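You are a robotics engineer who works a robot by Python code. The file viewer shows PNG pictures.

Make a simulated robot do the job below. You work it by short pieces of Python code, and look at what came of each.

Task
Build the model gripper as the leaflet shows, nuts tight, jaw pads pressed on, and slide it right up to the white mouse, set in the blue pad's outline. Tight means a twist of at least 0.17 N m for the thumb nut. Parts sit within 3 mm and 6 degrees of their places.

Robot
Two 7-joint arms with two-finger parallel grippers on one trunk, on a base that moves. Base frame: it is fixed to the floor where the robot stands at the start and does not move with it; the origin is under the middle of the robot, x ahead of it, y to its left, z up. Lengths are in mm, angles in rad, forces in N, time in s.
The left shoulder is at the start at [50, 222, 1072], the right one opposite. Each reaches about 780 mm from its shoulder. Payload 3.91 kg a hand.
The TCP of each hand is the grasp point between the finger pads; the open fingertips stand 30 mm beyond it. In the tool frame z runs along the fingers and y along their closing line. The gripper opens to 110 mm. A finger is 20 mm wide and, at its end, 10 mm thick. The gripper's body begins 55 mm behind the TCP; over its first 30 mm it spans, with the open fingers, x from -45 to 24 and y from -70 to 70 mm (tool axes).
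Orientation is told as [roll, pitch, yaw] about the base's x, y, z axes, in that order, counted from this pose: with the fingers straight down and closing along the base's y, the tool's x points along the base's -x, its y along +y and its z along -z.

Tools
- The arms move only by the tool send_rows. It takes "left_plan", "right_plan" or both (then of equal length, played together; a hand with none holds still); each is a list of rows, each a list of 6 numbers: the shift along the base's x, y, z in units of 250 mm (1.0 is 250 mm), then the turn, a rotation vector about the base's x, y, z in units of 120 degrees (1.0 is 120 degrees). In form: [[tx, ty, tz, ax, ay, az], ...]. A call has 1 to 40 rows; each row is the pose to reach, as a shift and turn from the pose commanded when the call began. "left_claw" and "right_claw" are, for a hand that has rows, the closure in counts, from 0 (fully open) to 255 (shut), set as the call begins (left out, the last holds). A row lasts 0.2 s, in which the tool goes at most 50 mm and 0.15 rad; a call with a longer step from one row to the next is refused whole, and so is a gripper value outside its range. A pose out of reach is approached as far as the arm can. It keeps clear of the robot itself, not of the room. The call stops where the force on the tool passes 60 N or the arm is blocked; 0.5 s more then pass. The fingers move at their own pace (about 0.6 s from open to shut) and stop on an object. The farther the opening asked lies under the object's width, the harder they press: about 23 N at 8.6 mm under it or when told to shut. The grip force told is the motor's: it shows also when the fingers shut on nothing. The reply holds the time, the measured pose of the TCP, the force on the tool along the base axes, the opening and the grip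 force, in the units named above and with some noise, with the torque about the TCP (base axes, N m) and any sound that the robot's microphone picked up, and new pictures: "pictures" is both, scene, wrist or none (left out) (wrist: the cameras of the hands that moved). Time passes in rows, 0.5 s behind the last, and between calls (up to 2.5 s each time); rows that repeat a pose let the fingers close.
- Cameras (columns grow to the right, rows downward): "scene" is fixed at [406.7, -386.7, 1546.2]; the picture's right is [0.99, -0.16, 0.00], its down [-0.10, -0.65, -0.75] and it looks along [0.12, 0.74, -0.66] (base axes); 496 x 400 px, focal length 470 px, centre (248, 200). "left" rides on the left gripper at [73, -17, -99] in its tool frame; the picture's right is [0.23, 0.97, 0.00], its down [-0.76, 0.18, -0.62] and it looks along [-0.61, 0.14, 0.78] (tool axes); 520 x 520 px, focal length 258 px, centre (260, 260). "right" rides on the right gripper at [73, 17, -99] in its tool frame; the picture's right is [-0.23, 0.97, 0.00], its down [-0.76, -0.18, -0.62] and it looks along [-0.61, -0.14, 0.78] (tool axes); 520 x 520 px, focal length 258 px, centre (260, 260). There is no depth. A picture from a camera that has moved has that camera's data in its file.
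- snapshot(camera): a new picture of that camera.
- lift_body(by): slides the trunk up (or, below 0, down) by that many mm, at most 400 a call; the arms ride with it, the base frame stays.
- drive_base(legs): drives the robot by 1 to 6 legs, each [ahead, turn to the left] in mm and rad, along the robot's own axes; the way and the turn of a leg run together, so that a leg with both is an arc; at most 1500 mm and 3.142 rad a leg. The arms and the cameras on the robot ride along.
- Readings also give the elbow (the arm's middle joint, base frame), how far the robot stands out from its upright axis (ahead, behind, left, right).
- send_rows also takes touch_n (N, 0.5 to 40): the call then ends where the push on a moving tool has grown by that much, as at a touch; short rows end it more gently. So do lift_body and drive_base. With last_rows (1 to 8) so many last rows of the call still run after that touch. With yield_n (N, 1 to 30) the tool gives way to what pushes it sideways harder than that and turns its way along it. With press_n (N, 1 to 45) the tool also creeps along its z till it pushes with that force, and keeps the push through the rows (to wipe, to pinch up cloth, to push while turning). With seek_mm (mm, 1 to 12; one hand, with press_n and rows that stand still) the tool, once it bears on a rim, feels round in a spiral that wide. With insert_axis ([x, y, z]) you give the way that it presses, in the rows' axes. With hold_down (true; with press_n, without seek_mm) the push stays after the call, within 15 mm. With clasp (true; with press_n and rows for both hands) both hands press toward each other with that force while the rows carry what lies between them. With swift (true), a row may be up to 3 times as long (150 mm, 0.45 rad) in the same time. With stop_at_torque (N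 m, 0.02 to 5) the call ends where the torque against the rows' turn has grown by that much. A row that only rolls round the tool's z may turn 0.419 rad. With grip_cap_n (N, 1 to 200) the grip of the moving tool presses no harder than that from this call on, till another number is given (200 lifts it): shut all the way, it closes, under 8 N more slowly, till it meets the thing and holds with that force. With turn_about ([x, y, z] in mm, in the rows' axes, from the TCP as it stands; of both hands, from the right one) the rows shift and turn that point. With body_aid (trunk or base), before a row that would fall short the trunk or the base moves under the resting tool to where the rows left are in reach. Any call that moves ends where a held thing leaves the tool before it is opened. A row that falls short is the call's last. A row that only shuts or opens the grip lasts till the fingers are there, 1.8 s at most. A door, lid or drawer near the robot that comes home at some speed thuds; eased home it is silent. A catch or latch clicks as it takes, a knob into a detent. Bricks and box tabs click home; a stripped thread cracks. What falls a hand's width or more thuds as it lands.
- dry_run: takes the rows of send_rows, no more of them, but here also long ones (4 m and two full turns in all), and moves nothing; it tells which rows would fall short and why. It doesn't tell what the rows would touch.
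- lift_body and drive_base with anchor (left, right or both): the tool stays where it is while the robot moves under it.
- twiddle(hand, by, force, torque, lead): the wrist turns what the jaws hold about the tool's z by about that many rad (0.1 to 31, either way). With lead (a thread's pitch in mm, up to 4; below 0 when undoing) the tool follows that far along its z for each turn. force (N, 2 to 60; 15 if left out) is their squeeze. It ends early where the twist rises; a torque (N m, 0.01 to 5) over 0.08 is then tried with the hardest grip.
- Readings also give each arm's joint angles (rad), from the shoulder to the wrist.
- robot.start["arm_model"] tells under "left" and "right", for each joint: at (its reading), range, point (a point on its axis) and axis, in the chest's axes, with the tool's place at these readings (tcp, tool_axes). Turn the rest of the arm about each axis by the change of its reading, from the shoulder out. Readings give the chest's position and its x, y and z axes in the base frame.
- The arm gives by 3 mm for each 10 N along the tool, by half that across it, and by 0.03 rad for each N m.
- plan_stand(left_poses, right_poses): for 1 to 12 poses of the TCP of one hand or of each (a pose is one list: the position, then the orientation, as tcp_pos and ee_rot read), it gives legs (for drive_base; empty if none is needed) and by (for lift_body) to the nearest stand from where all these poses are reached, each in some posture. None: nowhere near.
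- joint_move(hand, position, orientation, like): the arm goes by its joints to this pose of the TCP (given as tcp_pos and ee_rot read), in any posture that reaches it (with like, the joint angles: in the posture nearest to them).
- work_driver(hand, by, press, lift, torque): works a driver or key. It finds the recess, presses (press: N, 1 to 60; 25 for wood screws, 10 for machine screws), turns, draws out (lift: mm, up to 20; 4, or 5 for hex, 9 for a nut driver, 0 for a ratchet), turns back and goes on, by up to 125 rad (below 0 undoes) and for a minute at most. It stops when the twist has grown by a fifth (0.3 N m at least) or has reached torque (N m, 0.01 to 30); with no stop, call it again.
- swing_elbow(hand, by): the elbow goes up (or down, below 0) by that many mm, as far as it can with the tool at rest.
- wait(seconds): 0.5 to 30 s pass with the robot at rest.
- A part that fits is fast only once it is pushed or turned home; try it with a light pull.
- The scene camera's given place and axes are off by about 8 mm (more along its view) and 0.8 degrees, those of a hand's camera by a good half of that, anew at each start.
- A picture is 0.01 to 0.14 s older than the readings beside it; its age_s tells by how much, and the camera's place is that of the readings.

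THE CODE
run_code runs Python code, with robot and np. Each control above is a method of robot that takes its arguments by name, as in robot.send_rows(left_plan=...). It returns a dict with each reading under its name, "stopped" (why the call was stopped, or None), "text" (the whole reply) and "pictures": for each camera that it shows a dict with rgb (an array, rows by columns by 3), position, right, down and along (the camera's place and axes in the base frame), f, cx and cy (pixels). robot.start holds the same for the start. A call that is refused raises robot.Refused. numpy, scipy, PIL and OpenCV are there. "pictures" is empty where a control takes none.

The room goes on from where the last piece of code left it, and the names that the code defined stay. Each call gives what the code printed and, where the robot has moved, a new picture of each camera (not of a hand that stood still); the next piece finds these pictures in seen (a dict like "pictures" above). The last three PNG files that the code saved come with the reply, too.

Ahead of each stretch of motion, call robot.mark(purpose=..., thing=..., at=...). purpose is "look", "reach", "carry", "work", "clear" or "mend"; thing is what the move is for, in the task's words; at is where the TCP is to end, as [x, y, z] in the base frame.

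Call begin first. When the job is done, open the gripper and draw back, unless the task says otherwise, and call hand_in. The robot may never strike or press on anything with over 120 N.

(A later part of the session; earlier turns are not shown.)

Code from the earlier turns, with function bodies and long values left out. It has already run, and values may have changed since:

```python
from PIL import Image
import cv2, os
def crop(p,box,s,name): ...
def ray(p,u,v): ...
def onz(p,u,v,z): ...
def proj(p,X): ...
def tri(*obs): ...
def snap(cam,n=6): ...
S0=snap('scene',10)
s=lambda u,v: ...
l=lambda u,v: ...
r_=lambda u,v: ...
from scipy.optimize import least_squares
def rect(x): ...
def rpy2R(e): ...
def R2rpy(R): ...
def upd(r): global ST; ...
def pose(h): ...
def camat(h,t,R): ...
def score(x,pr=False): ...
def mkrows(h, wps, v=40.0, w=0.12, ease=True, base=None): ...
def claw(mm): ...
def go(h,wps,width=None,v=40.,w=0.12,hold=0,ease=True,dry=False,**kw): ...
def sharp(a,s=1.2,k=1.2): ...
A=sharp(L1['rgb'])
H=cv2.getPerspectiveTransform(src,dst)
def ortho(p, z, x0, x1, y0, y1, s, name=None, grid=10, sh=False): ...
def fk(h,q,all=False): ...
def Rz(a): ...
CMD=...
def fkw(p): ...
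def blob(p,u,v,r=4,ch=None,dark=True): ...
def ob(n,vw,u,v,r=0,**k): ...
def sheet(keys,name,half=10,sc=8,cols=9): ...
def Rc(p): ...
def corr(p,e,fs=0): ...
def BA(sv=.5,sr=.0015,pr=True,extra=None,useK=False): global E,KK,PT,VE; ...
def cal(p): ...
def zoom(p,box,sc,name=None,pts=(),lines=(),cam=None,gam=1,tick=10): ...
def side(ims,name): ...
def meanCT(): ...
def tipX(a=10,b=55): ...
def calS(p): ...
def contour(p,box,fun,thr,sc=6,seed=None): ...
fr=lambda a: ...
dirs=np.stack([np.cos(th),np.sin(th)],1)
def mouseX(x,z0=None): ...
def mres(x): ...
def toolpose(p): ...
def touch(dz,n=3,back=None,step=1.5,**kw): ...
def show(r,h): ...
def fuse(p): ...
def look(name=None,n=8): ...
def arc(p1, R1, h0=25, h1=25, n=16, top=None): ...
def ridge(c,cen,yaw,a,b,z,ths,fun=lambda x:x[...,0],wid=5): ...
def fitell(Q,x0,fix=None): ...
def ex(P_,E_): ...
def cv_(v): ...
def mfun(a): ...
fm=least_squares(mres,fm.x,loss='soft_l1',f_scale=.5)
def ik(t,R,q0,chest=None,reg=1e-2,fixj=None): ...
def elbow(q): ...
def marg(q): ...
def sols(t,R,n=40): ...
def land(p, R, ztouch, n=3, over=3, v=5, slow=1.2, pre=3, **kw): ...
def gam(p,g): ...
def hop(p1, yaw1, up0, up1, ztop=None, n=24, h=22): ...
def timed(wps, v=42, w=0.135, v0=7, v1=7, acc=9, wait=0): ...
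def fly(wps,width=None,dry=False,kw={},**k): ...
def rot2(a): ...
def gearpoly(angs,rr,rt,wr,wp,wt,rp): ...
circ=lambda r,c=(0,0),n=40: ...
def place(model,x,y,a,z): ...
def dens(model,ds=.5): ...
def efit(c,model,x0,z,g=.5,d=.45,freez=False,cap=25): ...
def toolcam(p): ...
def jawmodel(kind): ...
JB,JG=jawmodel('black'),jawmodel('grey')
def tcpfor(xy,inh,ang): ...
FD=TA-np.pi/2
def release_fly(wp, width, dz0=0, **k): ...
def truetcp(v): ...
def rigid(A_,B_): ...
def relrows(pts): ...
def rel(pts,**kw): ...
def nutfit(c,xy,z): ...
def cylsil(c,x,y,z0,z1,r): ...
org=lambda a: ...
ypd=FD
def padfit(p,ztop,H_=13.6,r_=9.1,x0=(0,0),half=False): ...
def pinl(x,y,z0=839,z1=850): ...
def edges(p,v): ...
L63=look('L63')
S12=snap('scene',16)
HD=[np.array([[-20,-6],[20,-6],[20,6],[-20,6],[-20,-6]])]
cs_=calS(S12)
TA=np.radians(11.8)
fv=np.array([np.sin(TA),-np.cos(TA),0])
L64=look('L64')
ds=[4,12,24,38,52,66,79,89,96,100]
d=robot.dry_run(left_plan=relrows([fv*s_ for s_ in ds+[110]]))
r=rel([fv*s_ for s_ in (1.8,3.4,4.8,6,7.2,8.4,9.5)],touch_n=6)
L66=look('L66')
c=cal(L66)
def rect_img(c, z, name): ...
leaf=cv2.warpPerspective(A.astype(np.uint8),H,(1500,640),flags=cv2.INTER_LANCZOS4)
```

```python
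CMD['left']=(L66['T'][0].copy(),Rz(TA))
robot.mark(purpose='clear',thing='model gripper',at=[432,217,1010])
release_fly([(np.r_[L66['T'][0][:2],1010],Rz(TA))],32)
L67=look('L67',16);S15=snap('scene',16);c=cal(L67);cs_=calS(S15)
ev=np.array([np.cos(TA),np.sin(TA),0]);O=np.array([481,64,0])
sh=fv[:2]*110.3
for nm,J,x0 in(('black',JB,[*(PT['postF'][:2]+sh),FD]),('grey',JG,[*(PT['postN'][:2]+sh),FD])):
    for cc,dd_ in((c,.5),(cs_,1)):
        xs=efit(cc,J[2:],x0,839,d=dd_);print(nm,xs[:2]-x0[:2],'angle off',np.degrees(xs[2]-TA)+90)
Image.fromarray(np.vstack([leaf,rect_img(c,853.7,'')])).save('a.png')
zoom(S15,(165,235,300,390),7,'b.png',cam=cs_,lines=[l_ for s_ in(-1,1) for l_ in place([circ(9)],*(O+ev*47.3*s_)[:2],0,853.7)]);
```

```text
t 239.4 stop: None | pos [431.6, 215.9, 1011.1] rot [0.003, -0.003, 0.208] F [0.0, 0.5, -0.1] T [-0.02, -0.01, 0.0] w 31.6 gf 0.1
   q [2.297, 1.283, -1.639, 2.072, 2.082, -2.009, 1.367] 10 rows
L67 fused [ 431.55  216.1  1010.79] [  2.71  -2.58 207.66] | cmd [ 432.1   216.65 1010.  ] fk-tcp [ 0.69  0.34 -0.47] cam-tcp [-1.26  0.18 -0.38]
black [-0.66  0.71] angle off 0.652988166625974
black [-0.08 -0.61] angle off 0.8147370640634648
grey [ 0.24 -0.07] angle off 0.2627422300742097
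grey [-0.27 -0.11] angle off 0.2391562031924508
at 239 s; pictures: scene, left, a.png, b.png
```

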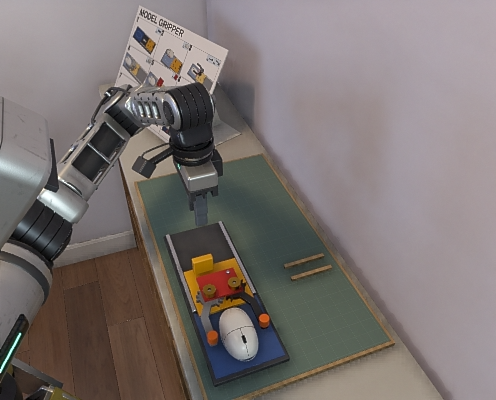

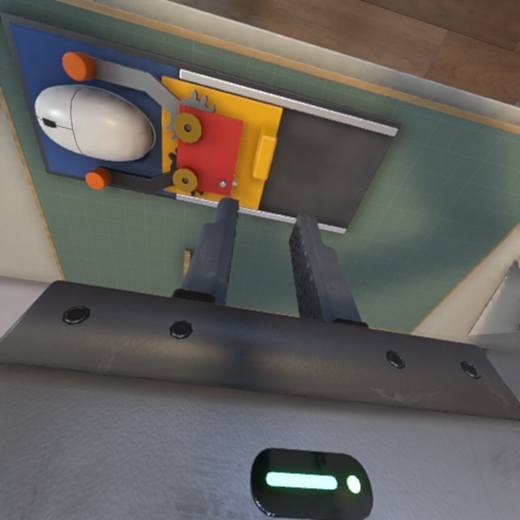

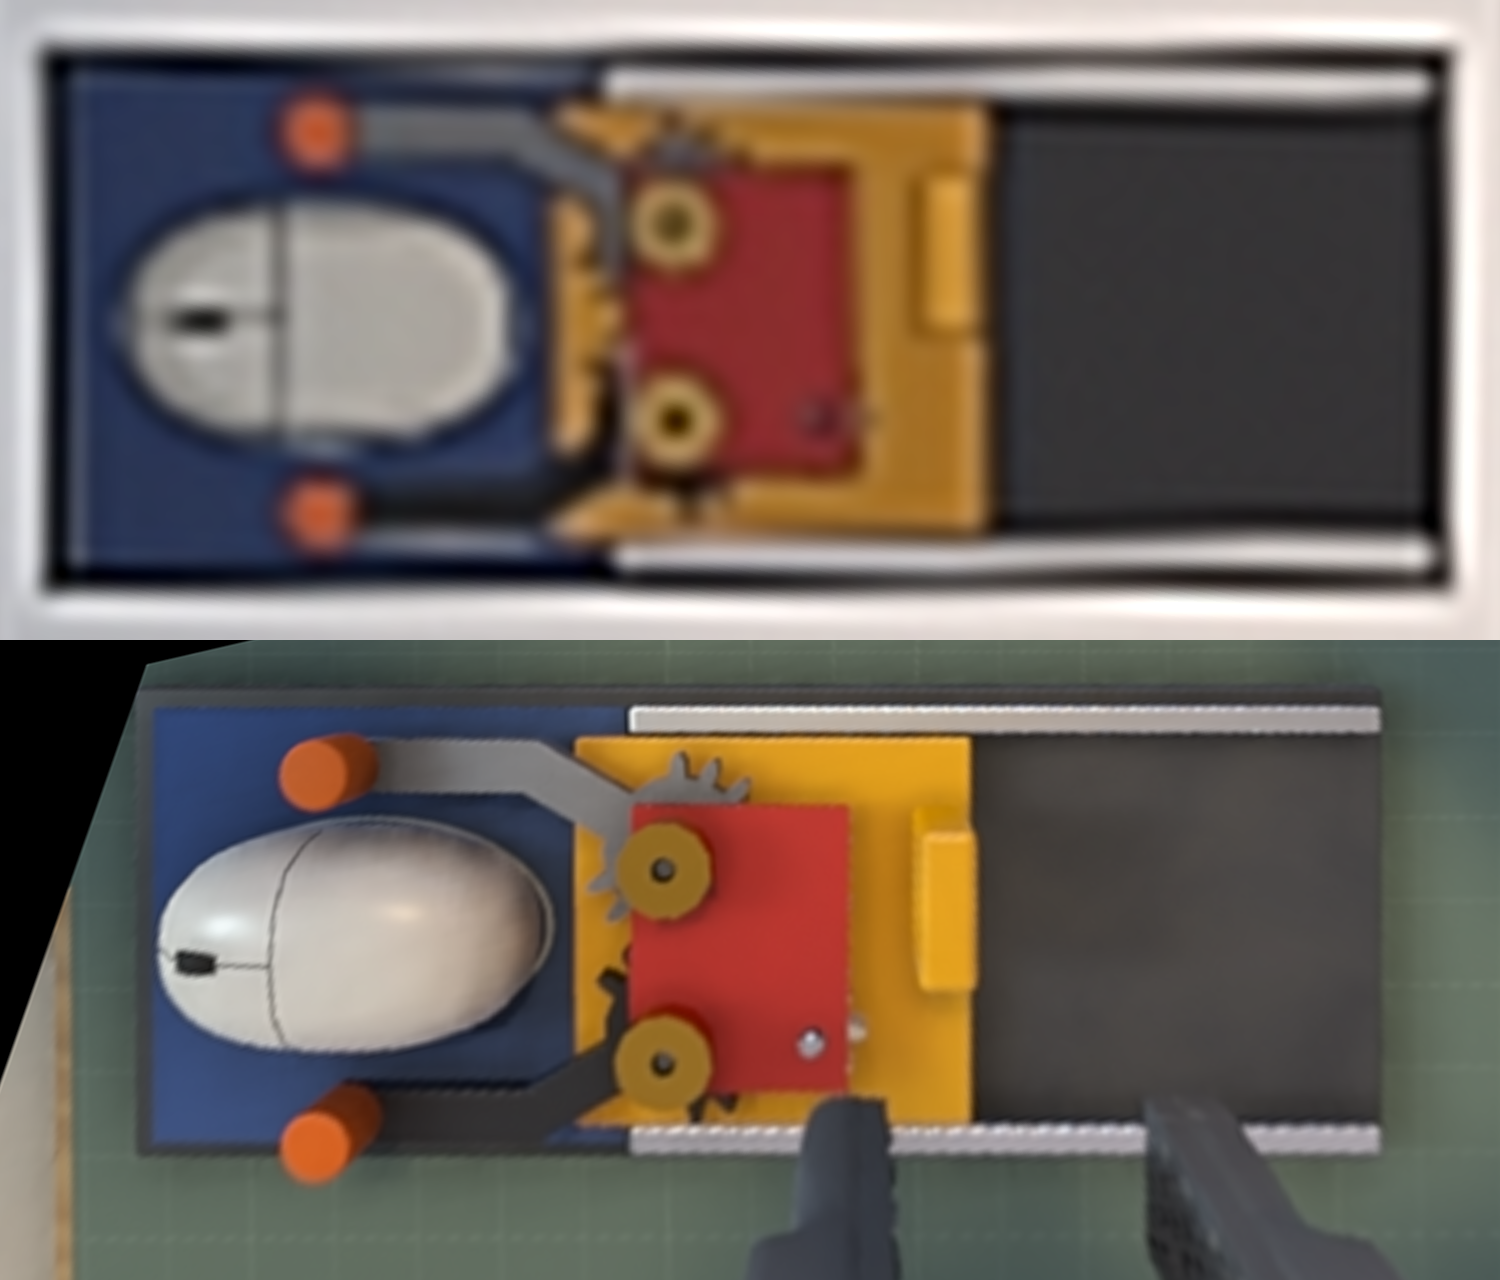

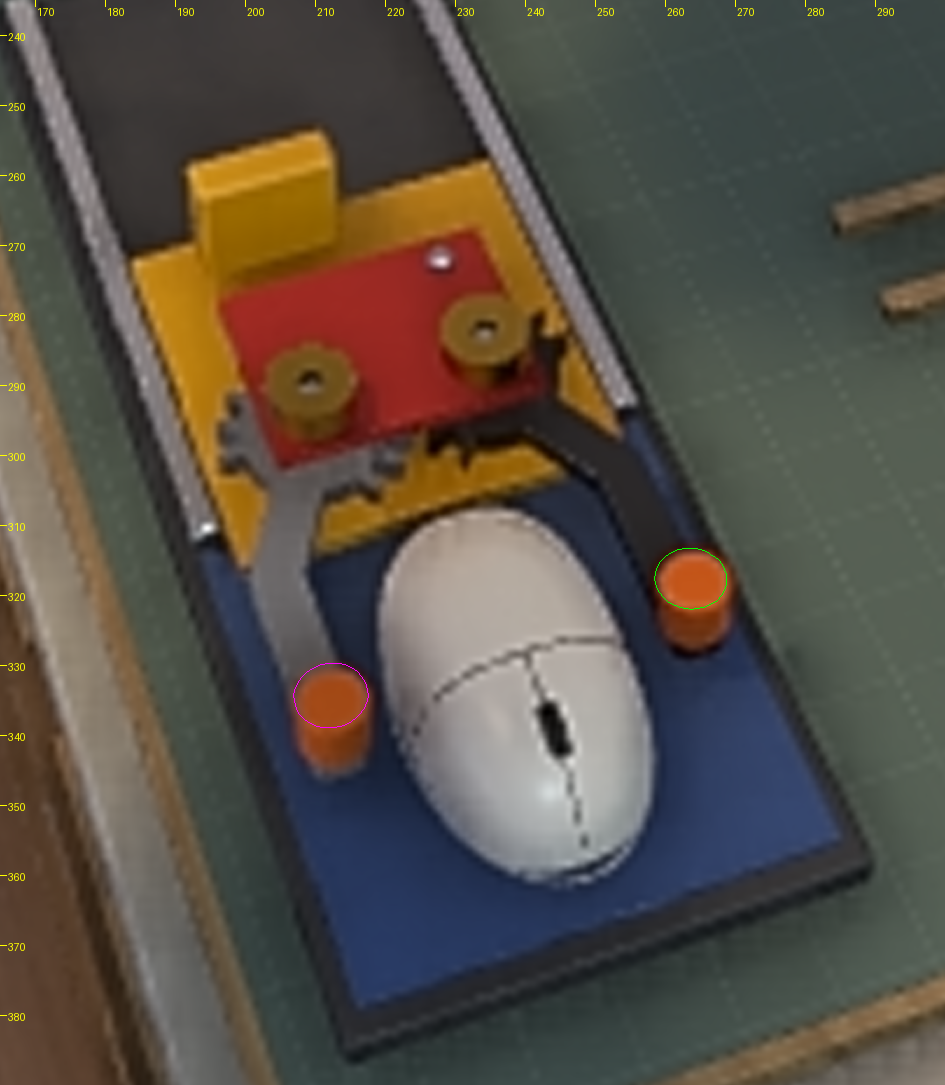

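```python
k1=contour(L67,(28,78,165,168),lambda a:np.minimum(a[...,0]-85,(a[...,2]-a[...,0]*.6)),0);k2=contour(S15,(214,303,262,365),lambda a:np.minimum(a[...,0]-100,(a[...,2]-a[...,0]*.6)),0)
def mr(x):
    Q=mouseX(np.r_[x,fm.x[3:]],824.3);return np.concatenate([(proj(cc,Q)@dirs.T).max(0)-(k@dirs.T).max(0) for cc,k in((c,k1),(cs_,k2))])
f=least_squares(mr,[481,64,TA+np.pi/2],loss='soft_l1',f_scale=.5)
el=fitell(ridge(calS(S0),(481,63.5),TA+np.pi/2,51,30.5,824.3,np.linspace(0,6.28,60)),[481,63.5,TA+np.pi/2,52,31])[0]
print('mouse',f.x[:2],'outline',el[:2],'angle off',np.degrees(f.x[2]-el[2]))
if np.linalg.norm(f.x[:2]-el[:2])<2.3:
    robot.mark(purpose='clear',thing='model gripper',at=[370,350,1020])
    fly([([370,350,1020],Rz(TA))],width=110,v0=12,v1=10)
```

```text
mouse [480.87  63.11] outline [481.08  63.35] angle off -0.9352939180041909
7 left hand would fall short: row 3, 4, 5, 6, 7 (row 3: joint 1, 6 at its end (1 is at the shoulder); short by 15.0 mm and 0.0 rad; another posture of the arm reaches the last pose; with body_aid the robot looks for a place from which the rows are in reach)
Traceback (most recent call last):
  File "code88", line 10, in <module>
    fly([([370,350,1020],Rz(TA))],width=110,v0=12,v1=10)
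    ~~~^^^^^^^^^^^^^^^^^^^^^^^^^^^^^^^^^^^^^^^^^^^^^^^^^
  File "code34", line 31, in fly
    raise RuntimeError('not in reach; nothing moved')
RuntimeError: not in reach; nothing moved
at 239 s; pictures: scene
```

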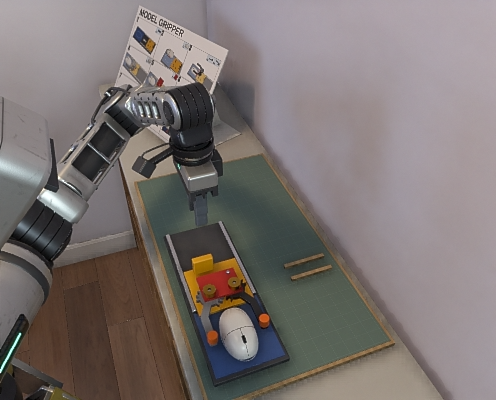

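```python
robot.mark(purpose='clear',thing='model gripper',at=[410,320,1015])
fly([([410,320,1015],rpy2R([0,-.2,TA]))],width=110,v0=12,v1=10)
S16=snap('scene',10)
side([zoom(S0,(100,0,400,400),2.5,tick=50),zoom(S16,(100,0,400,400),2.5,tick=50)],'a.png')
```

```text
6 left hand would fall short: row 3, 4, 5, 6 (row 3: joint 1, 6 at its end (1 is at the shoulder); short by 7.0 mm and 0.017 rad; another posture of the arm reaches the last pose; with body_aid the robot looks for a place from which the rows are in reach)
Traceback (most recent call last):
  File "code89", line 3, in <module>
    fly([([410,320,1015],rpy2R([0,-.2,TA]))],width=110,v0=12,v1=10)
    ~~~^^^^^^^^^^^^^^^^^^^^^^^^^^^^^^^^^^^^^^^^^^^^^^^^^^^^^^^^^^^^
  File "code34", line 31, in fly
    raise RuntimeError('not in reach; nothing moved')
RuntimeError: not in reach; nothing moved
at 239 s; pictures: scene
```

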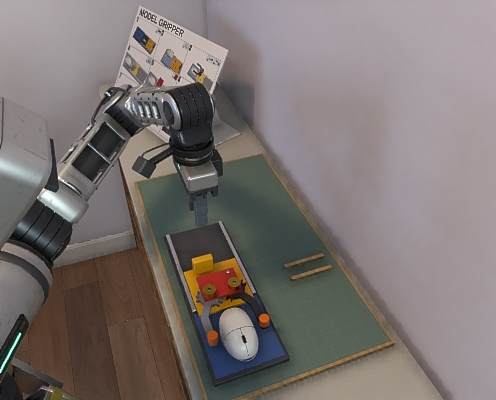

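```python
robot.mark(purpose='clear',thing='model gripper',at=[432,217,1010])
go('left',[CMD['left']],width=110)
S16=snap('scene',10)
side([zoom(S0,(100,0,400,400),2.5,tick=50),zoom(S16,(100,0,400,400),2.5,tick=50)],'a.png')
```

```text
t 240.1 stop: None | pos [431.6, 216.0, 1011.1] rot [0.005, -0.001, 0.208] F [0.4, -0.5, 0.0] T [0.01, 0.01, 0.04] w 109.7 gf 0.1
   extra {'left_mean force': [0.02, -0.24, -0.05], 'right_mean force': [0.11, 0.08, 0.11]}
at 240 s; pictures: scene, left, a.png
```

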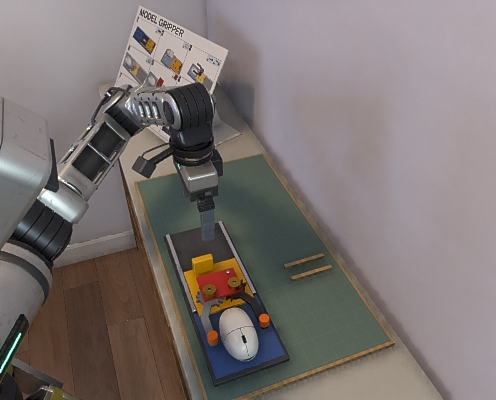

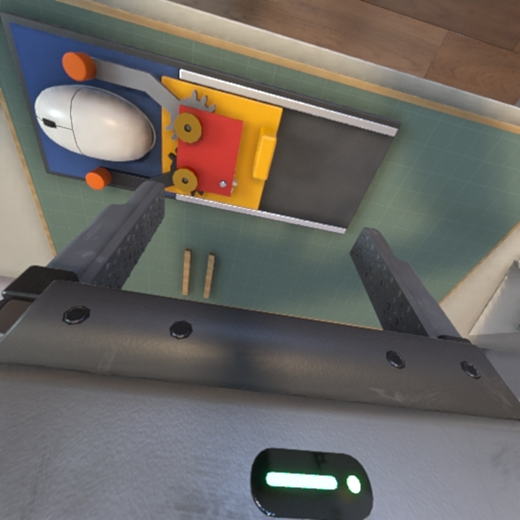

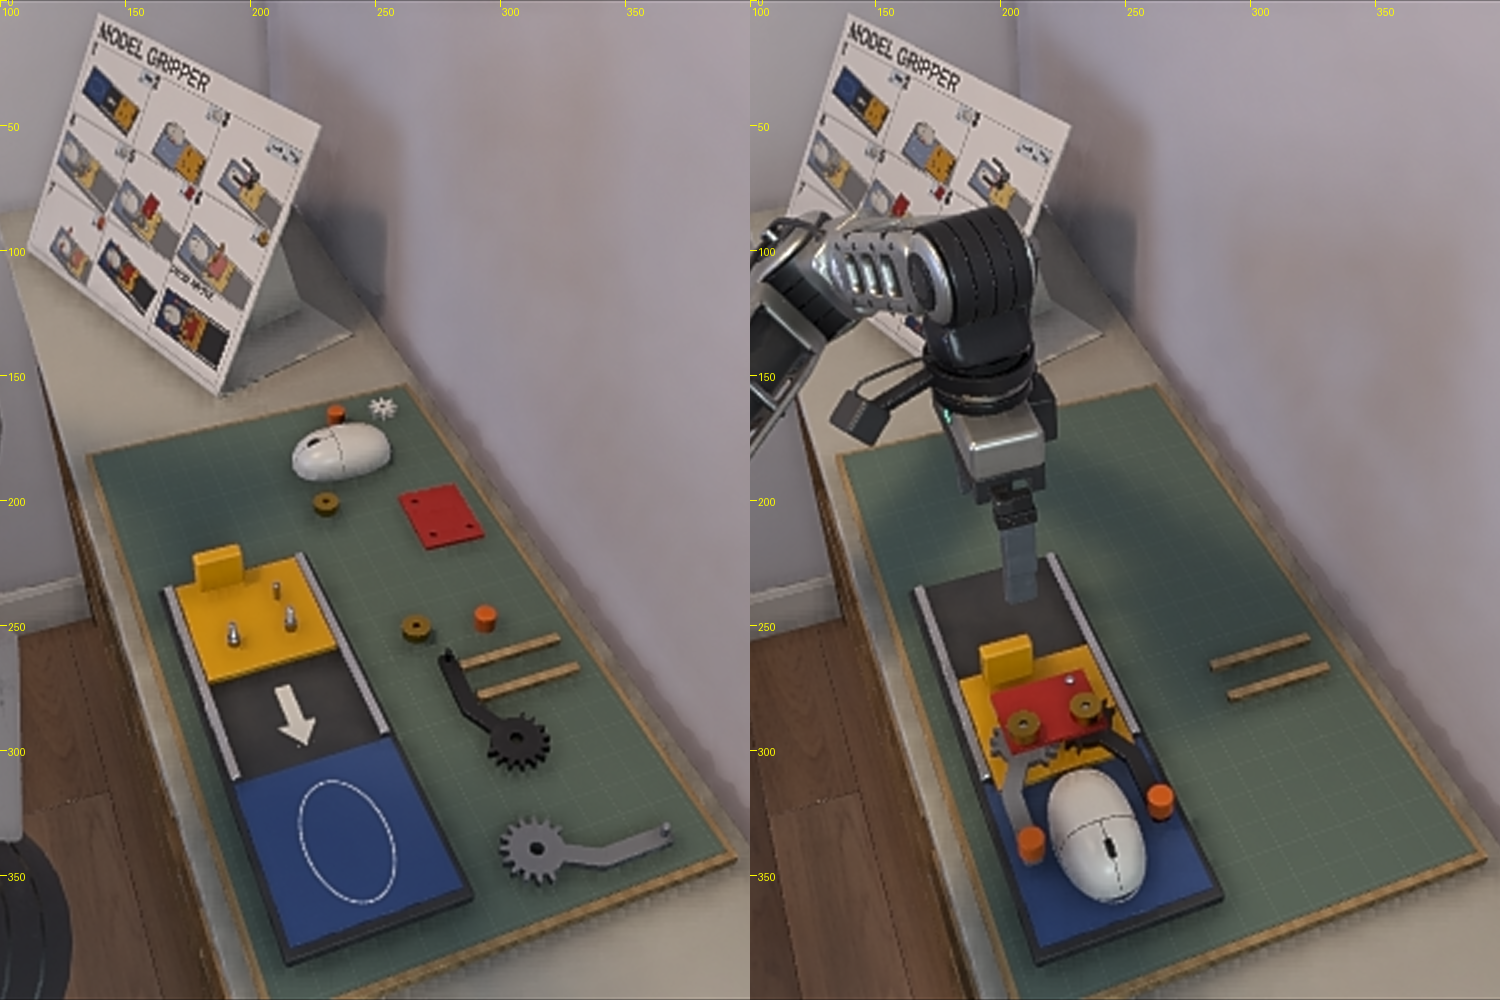

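Request:
hand_in()

```text
Handed in.
```

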